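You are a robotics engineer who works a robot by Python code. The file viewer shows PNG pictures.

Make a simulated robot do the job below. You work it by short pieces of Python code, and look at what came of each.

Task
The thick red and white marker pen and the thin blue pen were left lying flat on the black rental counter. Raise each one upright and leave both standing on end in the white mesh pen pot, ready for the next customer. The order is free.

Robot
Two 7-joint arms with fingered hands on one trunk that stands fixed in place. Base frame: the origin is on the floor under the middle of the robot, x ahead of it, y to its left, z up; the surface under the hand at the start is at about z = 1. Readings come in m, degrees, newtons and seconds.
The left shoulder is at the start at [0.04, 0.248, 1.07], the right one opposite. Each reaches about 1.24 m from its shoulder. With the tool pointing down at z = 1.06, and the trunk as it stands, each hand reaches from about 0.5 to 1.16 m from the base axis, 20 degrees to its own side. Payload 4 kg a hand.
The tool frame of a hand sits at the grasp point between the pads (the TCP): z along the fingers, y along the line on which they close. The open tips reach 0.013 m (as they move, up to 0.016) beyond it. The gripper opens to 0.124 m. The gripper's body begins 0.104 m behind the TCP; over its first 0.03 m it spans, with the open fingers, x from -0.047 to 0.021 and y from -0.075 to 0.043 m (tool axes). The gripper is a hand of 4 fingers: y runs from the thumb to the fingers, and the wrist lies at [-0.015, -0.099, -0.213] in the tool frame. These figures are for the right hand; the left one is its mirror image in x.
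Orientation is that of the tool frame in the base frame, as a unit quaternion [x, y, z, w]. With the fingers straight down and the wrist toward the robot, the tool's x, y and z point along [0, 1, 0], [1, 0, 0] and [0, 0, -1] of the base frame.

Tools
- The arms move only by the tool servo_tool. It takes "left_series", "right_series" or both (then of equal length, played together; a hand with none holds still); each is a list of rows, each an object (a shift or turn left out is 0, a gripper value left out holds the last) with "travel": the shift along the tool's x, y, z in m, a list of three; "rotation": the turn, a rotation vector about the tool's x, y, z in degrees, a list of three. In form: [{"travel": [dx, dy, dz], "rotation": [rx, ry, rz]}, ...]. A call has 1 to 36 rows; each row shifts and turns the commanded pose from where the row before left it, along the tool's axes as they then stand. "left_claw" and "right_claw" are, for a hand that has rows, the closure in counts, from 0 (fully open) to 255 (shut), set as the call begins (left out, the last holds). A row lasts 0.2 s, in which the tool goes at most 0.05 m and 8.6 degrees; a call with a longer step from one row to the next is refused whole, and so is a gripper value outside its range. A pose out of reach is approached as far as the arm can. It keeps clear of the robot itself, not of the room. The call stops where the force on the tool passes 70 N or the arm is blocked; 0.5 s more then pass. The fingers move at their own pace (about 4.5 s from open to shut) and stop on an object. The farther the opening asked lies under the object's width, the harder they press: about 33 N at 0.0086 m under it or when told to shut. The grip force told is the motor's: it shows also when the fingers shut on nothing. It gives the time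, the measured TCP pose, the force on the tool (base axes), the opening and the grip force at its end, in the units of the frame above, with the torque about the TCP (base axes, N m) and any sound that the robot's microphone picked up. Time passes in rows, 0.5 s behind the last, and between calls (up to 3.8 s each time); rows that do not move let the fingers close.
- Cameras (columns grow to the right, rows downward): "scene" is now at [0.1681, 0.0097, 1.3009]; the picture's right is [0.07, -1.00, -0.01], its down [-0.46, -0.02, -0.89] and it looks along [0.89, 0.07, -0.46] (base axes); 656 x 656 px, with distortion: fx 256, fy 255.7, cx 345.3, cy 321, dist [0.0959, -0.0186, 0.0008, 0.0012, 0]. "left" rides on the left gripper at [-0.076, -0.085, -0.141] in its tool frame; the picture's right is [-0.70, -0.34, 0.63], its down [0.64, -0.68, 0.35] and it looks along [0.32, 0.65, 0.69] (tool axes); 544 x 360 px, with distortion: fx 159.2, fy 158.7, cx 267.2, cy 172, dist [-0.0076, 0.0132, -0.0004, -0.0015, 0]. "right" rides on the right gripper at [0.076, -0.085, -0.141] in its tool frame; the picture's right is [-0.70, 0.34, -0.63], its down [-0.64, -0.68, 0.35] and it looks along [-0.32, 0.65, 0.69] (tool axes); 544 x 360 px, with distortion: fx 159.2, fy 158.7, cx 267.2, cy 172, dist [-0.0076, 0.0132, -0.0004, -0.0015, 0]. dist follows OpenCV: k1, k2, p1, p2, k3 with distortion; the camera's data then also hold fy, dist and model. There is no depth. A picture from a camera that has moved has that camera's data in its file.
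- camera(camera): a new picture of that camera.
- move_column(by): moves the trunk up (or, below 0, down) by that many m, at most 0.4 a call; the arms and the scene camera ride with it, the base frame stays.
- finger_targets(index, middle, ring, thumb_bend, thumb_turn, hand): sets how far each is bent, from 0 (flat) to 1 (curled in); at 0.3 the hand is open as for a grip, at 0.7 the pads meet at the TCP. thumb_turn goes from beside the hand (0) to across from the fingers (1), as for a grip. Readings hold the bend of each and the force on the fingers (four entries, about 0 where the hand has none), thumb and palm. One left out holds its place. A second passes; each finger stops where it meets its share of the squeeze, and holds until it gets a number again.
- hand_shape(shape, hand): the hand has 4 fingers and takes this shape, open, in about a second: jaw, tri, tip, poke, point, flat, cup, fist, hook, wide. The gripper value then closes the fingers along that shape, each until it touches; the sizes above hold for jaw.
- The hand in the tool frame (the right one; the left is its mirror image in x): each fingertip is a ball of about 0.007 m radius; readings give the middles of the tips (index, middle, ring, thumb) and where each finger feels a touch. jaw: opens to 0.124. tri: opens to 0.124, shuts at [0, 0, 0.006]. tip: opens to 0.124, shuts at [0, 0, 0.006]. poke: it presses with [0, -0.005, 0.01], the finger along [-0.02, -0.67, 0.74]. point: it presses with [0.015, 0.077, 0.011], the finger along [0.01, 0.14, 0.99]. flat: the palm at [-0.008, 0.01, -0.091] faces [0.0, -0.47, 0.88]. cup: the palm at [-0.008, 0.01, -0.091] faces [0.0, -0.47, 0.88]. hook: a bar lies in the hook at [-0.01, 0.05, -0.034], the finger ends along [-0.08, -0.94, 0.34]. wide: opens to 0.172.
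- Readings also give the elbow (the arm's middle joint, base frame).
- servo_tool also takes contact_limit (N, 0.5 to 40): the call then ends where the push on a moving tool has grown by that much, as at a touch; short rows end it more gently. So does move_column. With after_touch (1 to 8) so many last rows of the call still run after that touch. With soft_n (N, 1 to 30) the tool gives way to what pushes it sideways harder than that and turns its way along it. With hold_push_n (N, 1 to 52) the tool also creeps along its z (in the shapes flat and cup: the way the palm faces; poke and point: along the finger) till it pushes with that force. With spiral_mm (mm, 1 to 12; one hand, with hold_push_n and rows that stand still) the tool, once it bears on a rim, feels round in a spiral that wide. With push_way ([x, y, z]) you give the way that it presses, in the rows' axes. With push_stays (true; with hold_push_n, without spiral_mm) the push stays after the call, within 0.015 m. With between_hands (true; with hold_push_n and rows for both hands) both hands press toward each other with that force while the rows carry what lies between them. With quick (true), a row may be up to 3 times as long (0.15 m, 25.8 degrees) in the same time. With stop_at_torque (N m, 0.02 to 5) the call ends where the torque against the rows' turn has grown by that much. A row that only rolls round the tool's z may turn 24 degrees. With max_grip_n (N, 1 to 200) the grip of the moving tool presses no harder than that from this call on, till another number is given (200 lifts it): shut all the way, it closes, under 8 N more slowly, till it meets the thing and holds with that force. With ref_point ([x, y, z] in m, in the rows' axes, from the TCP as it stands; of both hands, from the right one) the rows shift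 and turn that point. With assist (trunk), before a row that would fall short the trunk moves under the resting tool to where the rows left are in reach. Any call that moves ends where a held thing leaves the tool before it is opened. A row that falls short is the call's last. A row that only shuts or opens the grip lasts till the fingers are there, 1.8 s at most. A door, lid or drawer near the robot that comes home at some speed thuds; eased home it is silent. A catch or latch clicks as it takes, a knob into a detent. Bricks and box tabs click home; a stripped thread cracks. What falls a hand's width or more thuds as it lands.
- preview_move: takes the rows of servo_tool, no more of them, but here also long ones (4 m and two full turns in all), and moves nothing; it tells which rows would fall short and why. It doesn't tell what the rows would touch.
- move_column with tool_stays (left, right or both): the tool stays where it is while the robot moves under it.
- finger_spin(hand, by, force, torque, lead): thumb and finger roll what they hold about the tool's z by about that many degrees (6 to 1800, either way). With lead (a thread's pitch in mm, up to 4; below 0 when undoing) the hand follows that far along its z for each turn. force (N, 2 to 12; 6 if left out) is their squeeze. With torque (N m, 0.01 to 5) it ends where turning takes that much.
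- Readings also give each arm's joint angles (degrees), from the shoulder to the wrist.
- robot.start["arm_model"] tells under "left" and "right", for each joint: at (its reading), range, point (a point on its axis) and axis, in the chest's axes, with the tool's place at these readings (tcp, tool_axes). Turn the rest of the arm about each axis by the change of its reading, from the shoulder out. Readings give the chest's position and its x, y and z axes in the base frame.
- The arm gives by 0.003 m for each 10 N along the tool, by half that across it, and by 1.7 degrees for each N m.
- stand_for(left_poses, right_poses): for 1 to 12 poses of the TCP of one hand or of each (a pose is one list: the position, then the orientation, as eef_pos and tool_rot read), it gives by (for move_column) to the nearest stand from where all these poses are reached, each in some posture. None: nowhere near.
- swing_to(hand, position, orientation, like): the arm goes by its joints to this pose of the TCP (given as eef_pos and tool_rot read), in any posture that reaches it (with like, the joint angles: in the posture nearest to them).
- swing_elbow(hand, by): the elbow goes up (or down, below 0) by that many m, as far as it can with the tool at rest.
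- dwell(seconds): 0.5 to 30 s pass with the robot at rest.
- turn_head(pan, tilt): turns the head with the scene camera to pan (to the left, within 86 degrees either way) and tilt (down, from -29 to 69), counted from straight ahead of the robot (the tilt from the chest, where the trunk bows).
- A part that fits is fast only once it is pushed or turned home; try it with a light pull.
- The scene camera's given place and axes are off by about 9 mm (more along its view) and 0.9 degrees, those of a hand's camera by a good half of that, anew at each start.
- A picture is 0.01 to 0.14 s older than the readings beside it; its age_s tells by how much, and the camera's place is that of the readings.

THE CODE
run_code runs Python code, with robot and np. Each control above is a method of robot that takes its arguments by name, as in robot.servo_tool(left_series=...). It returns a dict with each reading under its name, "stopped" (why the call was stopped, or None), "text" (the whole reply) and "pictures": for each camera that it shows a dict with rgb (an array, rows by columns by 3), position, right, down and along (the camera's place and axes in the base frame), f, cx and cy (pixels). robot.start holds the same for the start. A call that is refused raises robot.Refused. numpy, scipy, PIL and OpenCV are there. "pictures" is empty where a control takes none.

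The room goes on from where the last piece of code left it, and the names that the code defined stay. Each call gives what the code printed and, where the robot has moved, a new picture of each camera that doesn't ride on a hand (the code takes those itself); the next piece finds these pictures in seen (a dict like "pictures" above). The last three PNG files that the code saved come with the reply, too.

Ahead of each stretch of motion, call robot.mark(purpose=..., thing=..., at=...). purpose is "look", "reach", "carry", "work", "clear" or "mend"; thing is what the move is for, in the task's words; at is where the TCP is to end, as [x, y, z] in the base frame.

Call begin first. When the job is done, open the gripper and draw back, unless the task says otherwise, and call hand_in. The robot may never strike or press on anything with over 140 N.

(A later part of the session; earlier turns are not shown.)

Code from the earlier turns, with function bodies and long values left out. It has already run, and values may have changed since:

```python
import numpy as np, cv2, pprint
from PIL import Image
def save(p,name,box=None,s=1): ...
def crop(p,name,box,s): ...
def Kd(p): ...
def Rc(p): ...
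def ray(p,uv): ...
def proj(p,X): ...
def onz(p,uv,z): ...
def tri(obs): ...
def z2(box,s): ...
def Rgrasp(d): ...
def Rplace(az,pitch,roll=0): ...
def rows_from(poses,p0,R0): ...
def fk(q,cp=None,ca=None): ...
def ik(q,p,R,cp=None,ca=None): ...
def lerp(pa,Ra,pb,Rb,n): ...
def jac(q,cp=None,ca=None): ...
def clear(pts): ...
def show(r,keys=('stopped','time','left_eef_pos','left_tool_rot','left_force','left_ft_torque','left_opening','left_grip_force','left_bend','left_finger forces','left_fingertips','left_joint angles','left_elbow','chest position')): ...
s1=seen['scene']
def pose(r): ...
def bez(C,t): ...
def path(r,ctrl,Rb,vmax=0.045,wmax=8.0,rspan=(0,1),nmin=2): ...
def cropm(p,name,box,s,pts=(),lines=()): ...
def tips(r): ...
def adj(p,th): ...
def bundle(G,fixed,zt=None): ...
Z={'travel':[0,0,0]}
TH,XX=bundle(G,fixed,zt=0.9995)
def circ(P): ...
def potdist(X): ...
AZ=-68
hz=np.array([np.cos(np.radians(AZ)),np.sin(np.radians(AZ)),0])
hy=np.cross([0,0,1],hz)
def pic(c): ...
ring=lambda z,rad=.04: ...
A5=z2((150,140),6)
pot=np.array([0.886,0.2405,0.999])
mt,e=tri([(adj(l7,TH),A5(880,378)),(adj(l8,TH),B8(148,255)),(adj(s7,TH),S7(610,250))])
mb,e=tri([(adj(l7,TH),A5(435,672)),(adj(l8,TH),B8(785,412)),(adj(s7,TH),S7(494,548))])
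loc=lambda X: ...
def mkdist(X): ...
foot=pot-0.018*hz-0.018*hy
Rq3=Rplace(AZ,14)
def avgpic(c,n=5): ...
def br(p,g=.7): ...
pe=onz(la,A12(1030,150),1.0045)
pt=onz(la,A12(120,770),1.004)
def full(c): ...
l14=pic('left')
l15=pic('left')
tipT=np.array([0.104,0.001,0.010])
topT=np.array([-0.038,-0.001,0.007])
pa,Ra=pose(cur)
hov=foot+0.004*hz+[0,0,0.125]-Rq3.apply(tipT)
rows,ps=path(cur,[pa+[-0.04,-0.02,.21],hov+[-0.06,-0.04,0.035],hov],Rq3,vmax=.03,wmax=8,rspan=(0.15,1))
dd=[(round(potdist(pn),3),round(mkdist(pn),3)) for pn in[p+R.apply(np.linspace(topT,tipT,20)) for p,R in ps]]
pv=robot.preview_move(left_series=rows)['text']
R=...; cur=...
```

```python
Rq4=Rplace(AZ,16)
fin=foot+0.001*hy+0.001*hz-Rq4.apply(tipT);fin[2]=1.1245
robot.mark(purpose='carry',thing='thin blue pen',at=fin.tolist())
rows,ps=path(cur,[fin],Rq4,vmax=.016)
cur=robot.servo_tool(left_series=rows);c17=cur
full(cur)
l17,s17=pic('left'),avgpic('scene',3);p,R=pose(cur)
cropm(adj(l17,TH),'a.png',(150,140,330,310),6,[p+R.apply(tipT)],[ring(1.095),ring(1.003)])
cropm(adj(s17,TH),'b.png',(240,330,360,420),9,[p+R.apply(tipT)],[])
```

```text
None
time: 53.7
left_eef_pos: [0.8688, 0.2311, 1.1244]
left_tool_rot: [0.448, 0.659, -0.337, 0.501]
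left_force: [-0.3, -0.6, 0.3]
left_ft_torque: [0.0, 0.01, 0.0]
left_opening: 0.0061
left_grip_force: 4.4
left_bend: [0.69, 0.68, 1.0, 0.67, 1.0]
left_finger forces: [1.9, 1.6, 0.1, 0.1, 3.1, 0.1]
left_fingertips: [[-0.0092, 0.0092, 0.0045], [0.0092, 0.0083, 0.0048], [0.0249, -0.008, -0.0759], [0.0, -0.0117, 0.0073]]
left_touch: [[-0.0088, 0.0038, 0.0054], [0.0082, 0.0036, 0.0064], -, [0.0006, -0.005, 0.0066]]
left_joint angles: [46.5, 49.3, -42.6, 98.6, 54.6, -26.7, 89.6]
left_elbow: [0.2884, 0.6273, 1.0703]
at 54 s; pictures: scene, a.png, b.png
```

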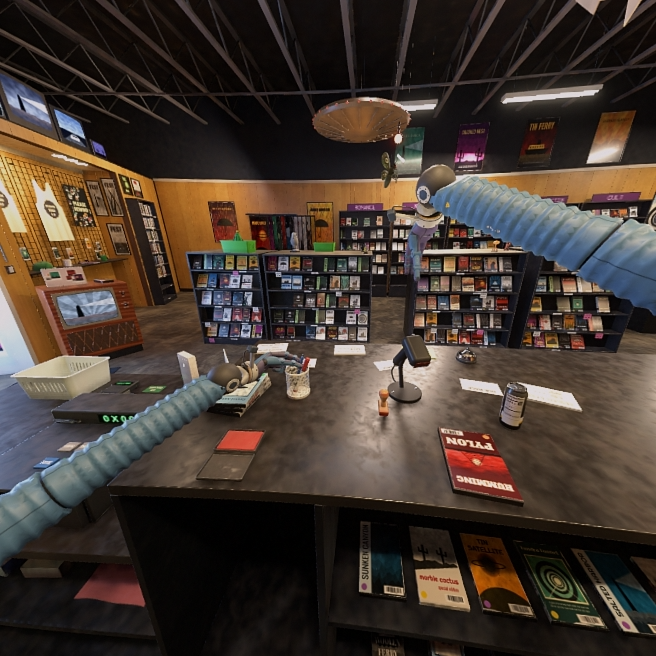

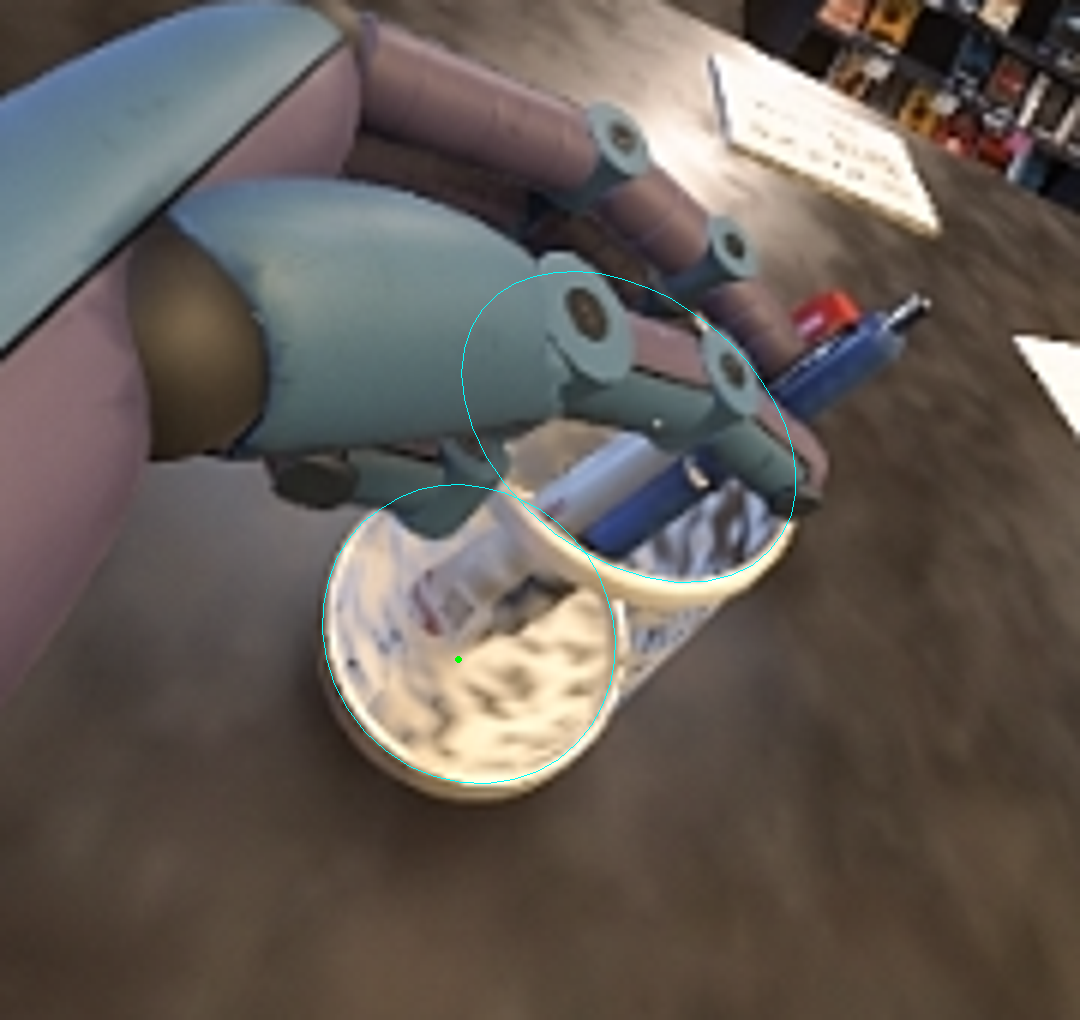

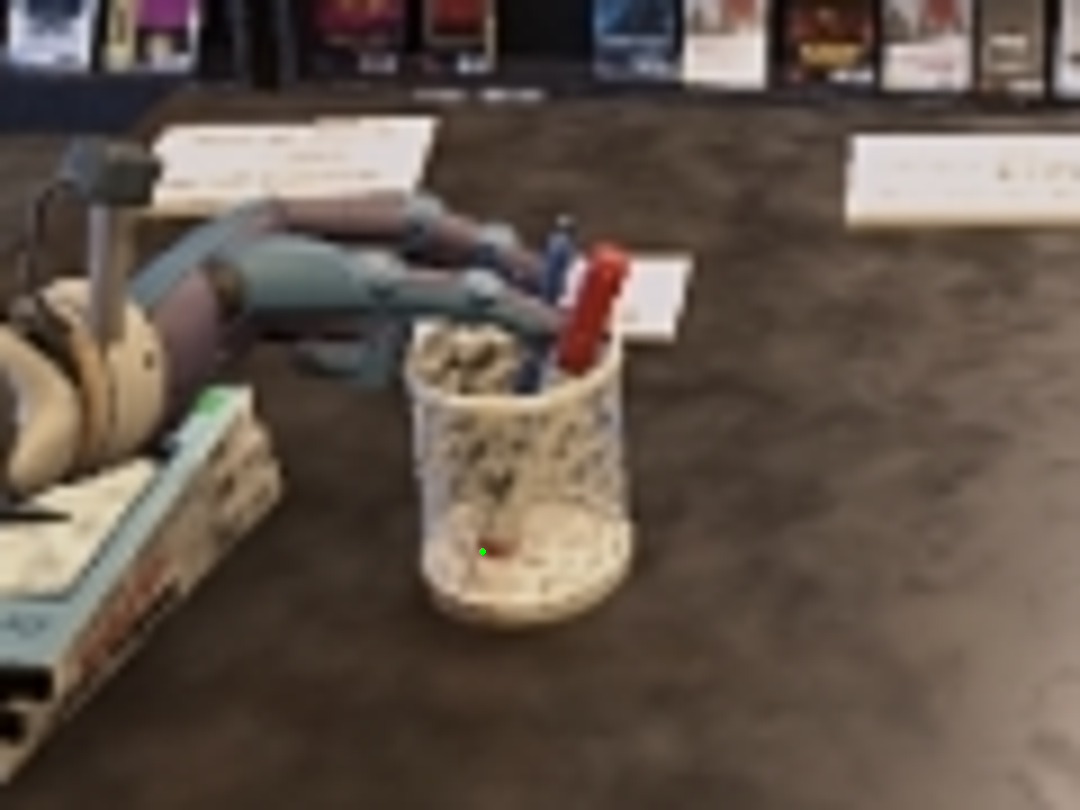

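```python
robot.mark(purpose='clear',thing='thin blue pen',at=cur['left_eef_pos'])
cur=robot.finger_targets(index=0.62,middle=0.62,thumb_bend=0.61,hand='left')
full(cur)
l18,s18=pic('left'),avgpic('scene',3)
cropm(adj(l18,TH),'a.png',(150,140,330,310),6)
cropm(adj(s18,TH),'b.png',(240,330,360,420),9)
```

```text
None
time: 55.0
left_eef_pos: [0.8684, 0.2312, 1.1245]
left_tool_rot: [0.448, 0.659, -0.337, 0.501]
left_force: [-1.5, 0.1, -0.4]
left_mean force: [-0.03, 0.15, -0.03]
left_ft_torque: [-0.02, 0.0, -0.02]
left_opening: 0.0233
left_grip_force: 0.1
left_bend: [0.65, 0.64, 1.0, 0.61, 1.0]
left_finger forces: [0.1, 0.0, 0.0, 0.1, 0.0, 0.1]
left_fingertips: [[-0.0091, 0.0146, 0.0047], [0.0098, 0.0162, 0.0045], [0.0249, -0.008, -0.0759], [0.0009, -0.0218, 0.0082]]
left_joint angles: [46.5, 49.3, -42.5, 98.6, 54.5, -26.7, 89.7]
left_elbow: [0.2884, 0.6273, 1.0703]
at 55 s; pictures: scene, a.png, b.png
```

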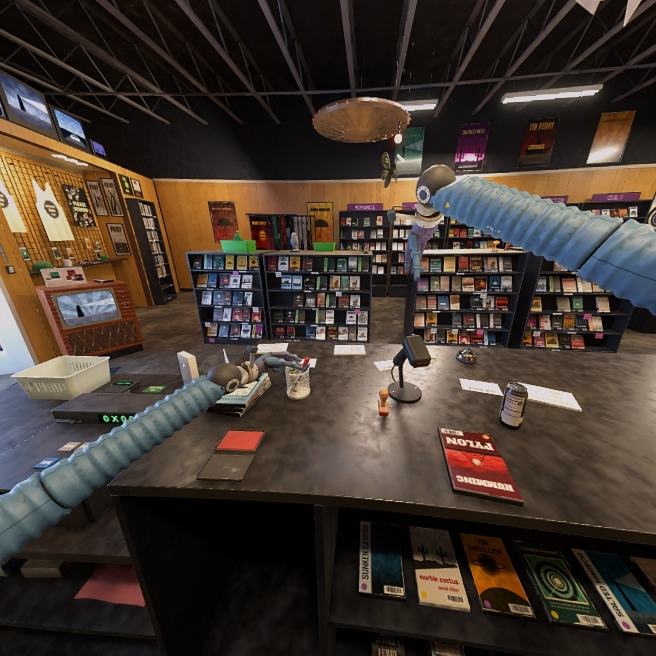

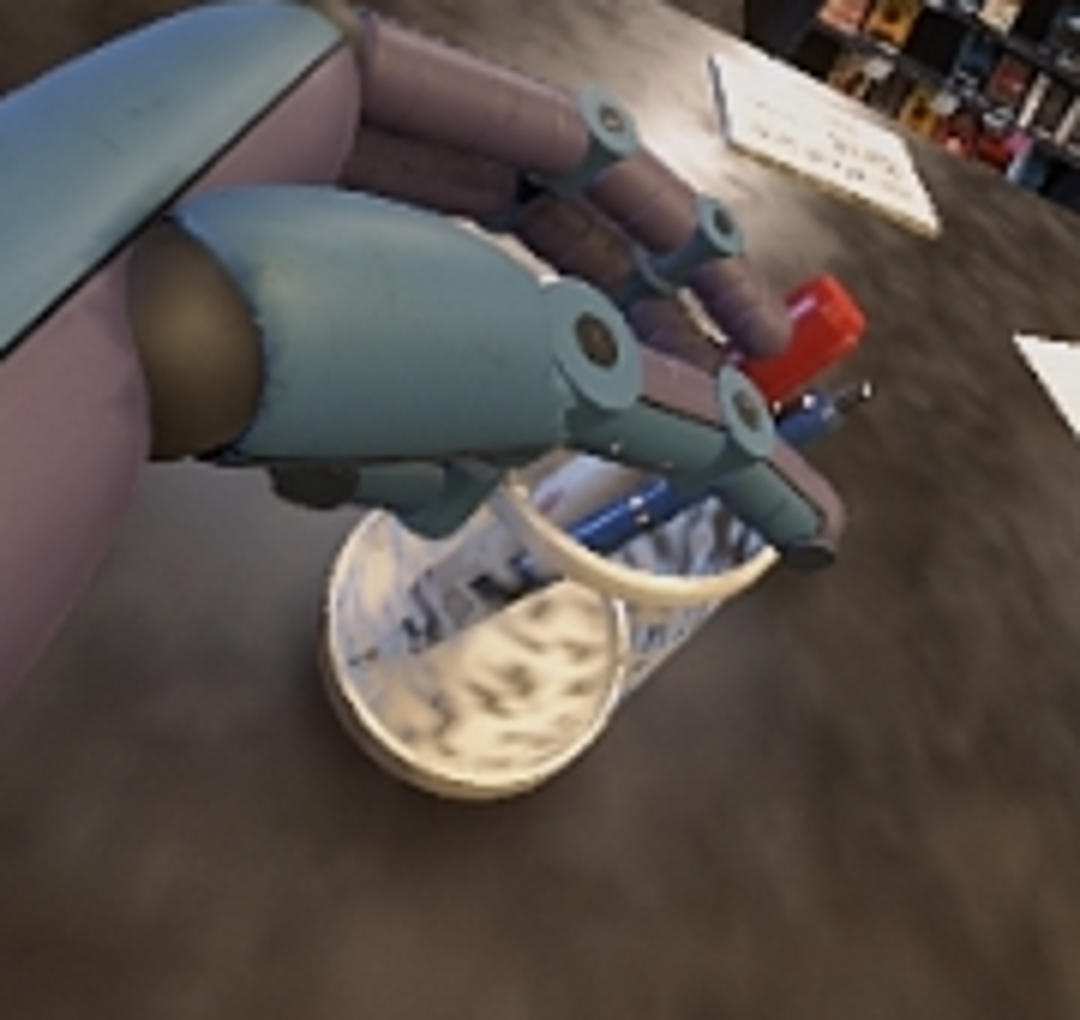

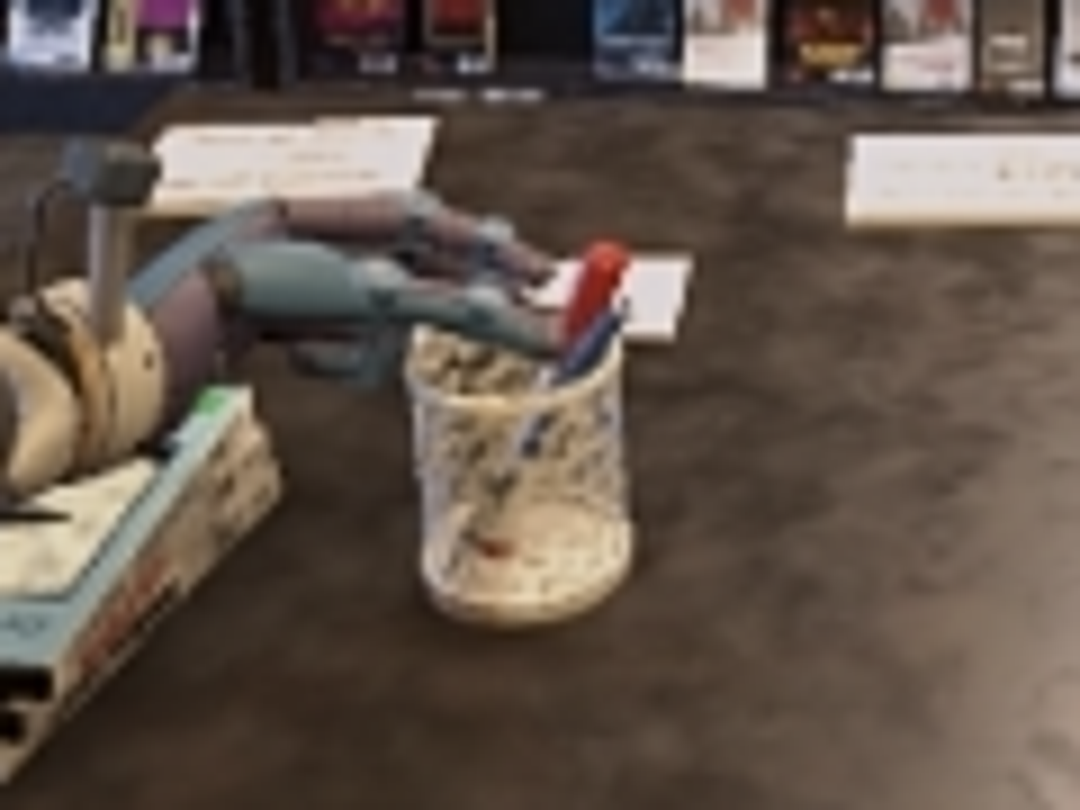

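```python
pa,Ra=pose(cur);end=pa+np.array([-0.07,0.10,0.15])
robot.mark(purpose='clear',thing='thin blue pen',at=end.tolist())
rows,ps=path(cur,[pa+[0,0,.08]-0.03*hz,end],Ra,vmax=.017)
cur=robot.servo_tool(left_series=rows,left_claw=0)
full(cur)
l19,s19=avgpic('left',3),avgpic('scene',3)
save(l19,'a.png',None,2)
cropm(adj(s19,TH),'b.png',(265,345,335,410),14,[],[])
u=proj(adj(l19,TH),pot+[0,0,.06])[0].astype(int);bx=(u[0]-45,u[1]-40,u[0]+45,u[1]+40);print(bx)
cropm(adj(l19,TH),'c.png',bx,12,[],[ring(1.003)])
```

```text
None
time: 58.7
left_eef_pos: [0.8009, 0.332, 1.2739]
left_tool_rot: [0.448, 0.659, -0.337, 0.501]
left_force: [0.2, 0.4, 1.1]
left_ft_torque: [0.0, 0.0, 0.01]
left_opening: 0.1239
left_grip_force: 0.0
left_bend: [0.3, 0.3, 0.95, 0.3, 0.98]
left_finger forces: [0.1, 0.0, 0.0, 0.0, 0.1, 0.0]
left_fingertips: [[-0.0084, 0.069, 0.0049], [0.0089, 0.0688, 0.0044], [0.0251, -0.0105, -0.0673], [0.0002, -0.0693, 0.0019]]
left_joint angles: [52.5, 64.2, -39.1, 106.4, 72.9, -31.8, 85.7]
left_elbow: [0.2281, 0.7082, 1.1684]
(np.int64(213), np.int64(206), np.int64(303), np.int64(286))
at 59 s; pictures: scene, a.png, b.png, c.png
```

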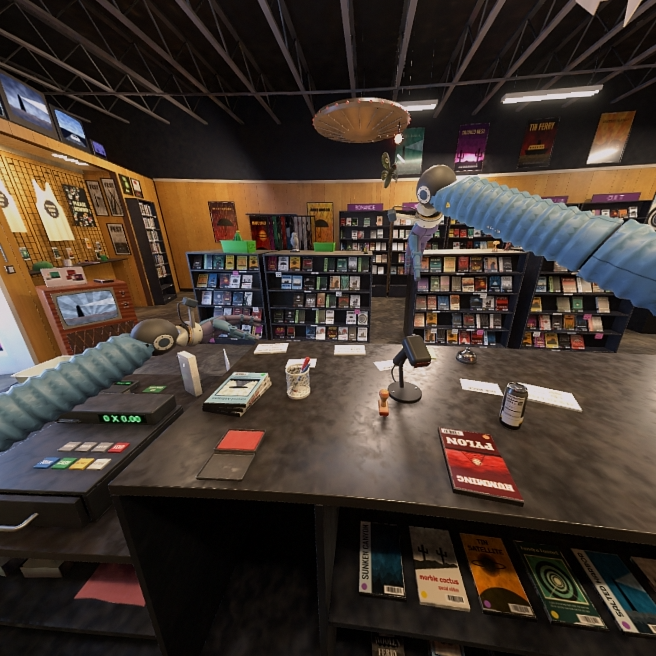

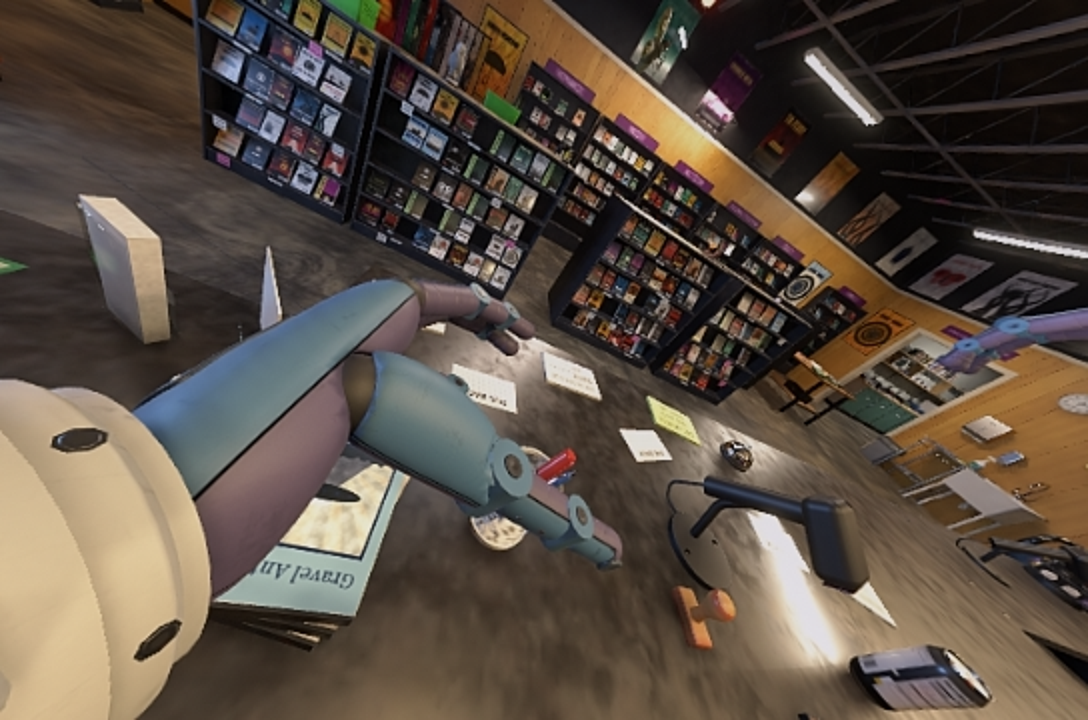

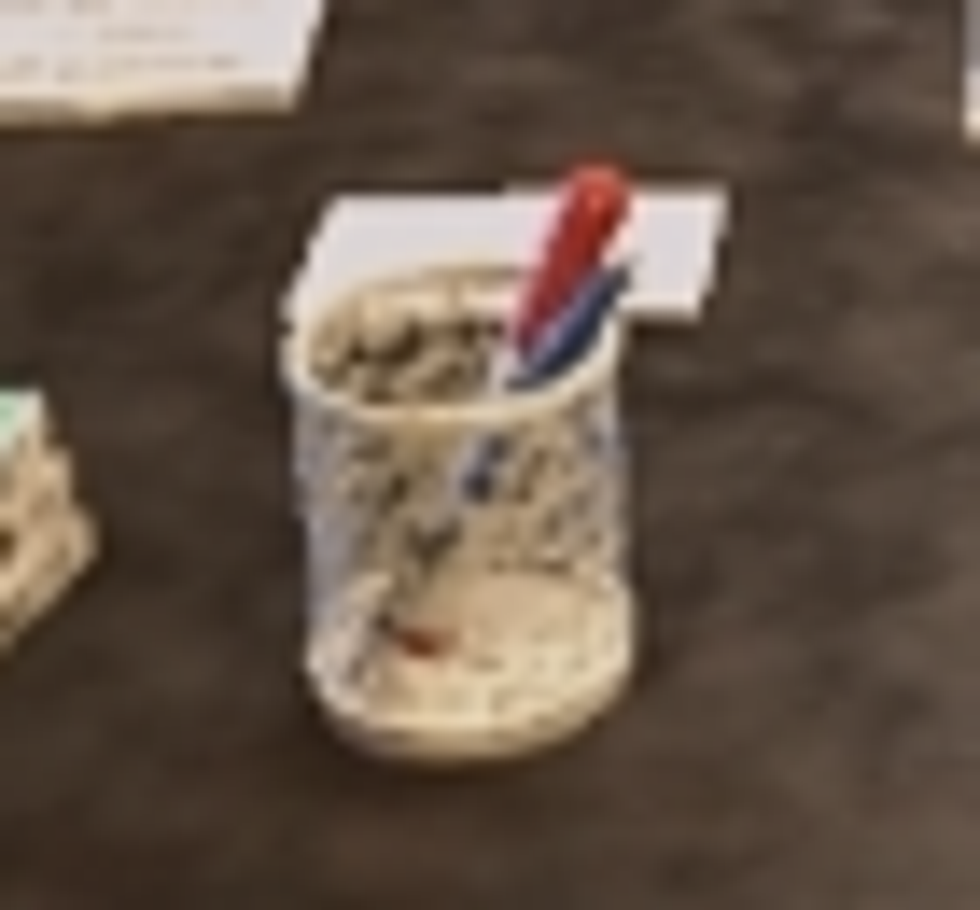

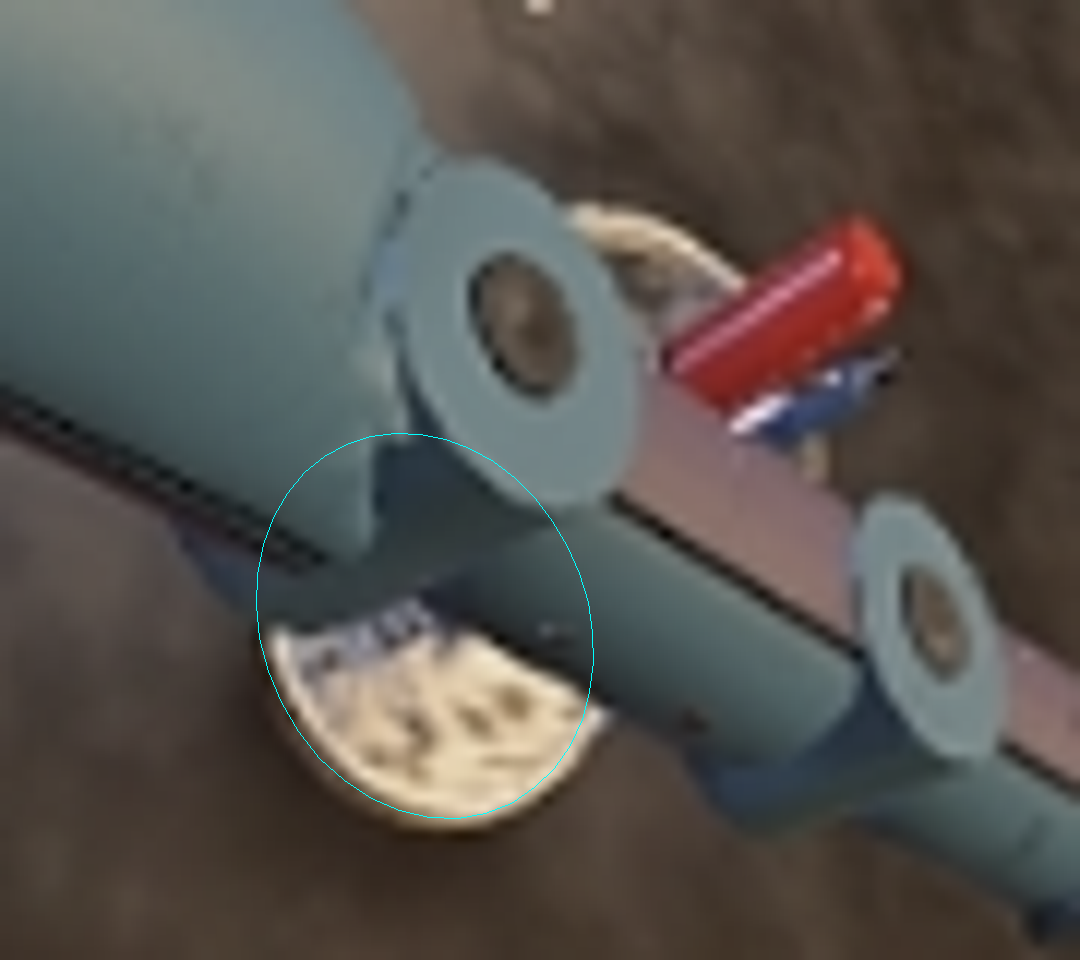

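```python
S19=z2((265,345),14);C19=z2((213,206),12)
a18,a19,b19=adj(l18,TH),adj(l19,TH),adj(s19,TH)
ptop,e1=tri([(a18,A5(872,390)),(a19,C19(895,362)),(b19,S19(640,255))])
ptip,e2=tri([(a18,A5(347,664)),(b19,S19(345,690))])
mtop,e3=tri([(a18,A5(840,305)),(a19,C19(872,255)),(b19,S19(603,180))])
ang=lambda a,b:np.degrees(np.arccos((a-b)[2]/np.linalg.norm(a-b)))
print('pen',ptop,ptip,np.linalg.norm(ptop-ptip),ang(ptop,ptip));print('marker',mtop,mb,ang(mtop,mb))
box=(150,320,600,510)
im=np.vstack([np.array(Image.fromarray(np.array(x['rgb']).astype(np.uint8)).crop(box)) for x in(s1,s19)])
Image.fromarray(im).resize((im.shape[1]*3,im.shape[0]*3),Image.BICUBIC).save('a.png')
```

```text
pen [0.8962 0.1926 1.1153] [0.867  0.2681 1.0039] 0.1377742999153502 35.98617283320161
marker [0.9098 0.205  1.1268] [0.8891 0.2529 1.004 ] 23.03882186545775
at 59 s; pictures: a.png
```

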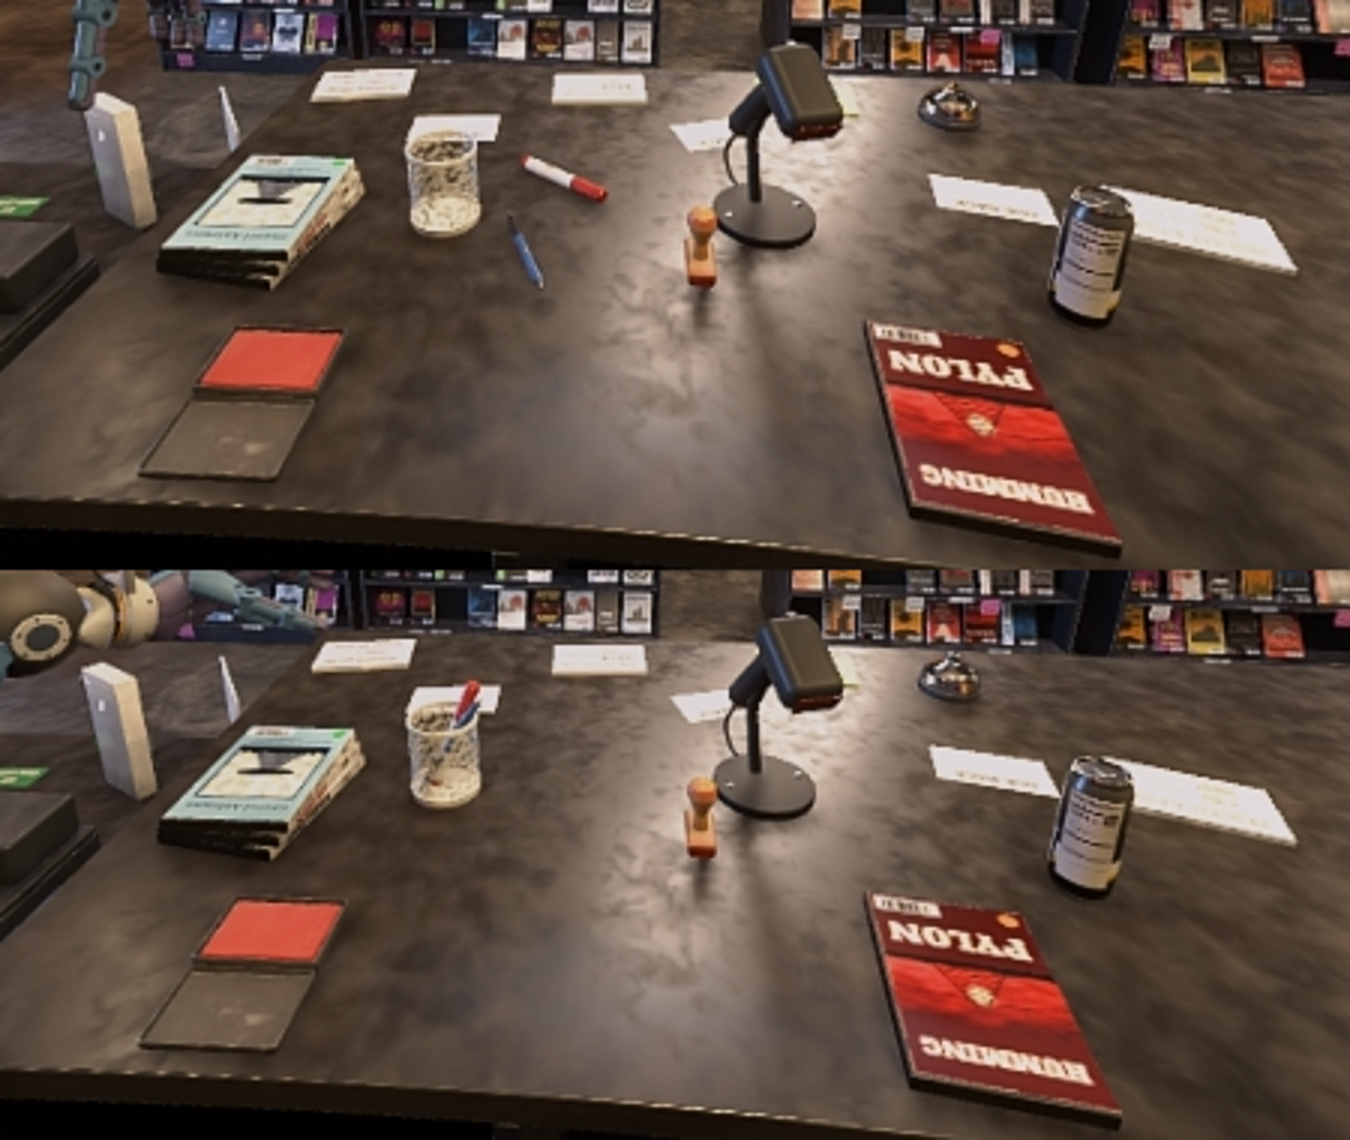

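Request:
hand_in()

```text
Handed in.
```

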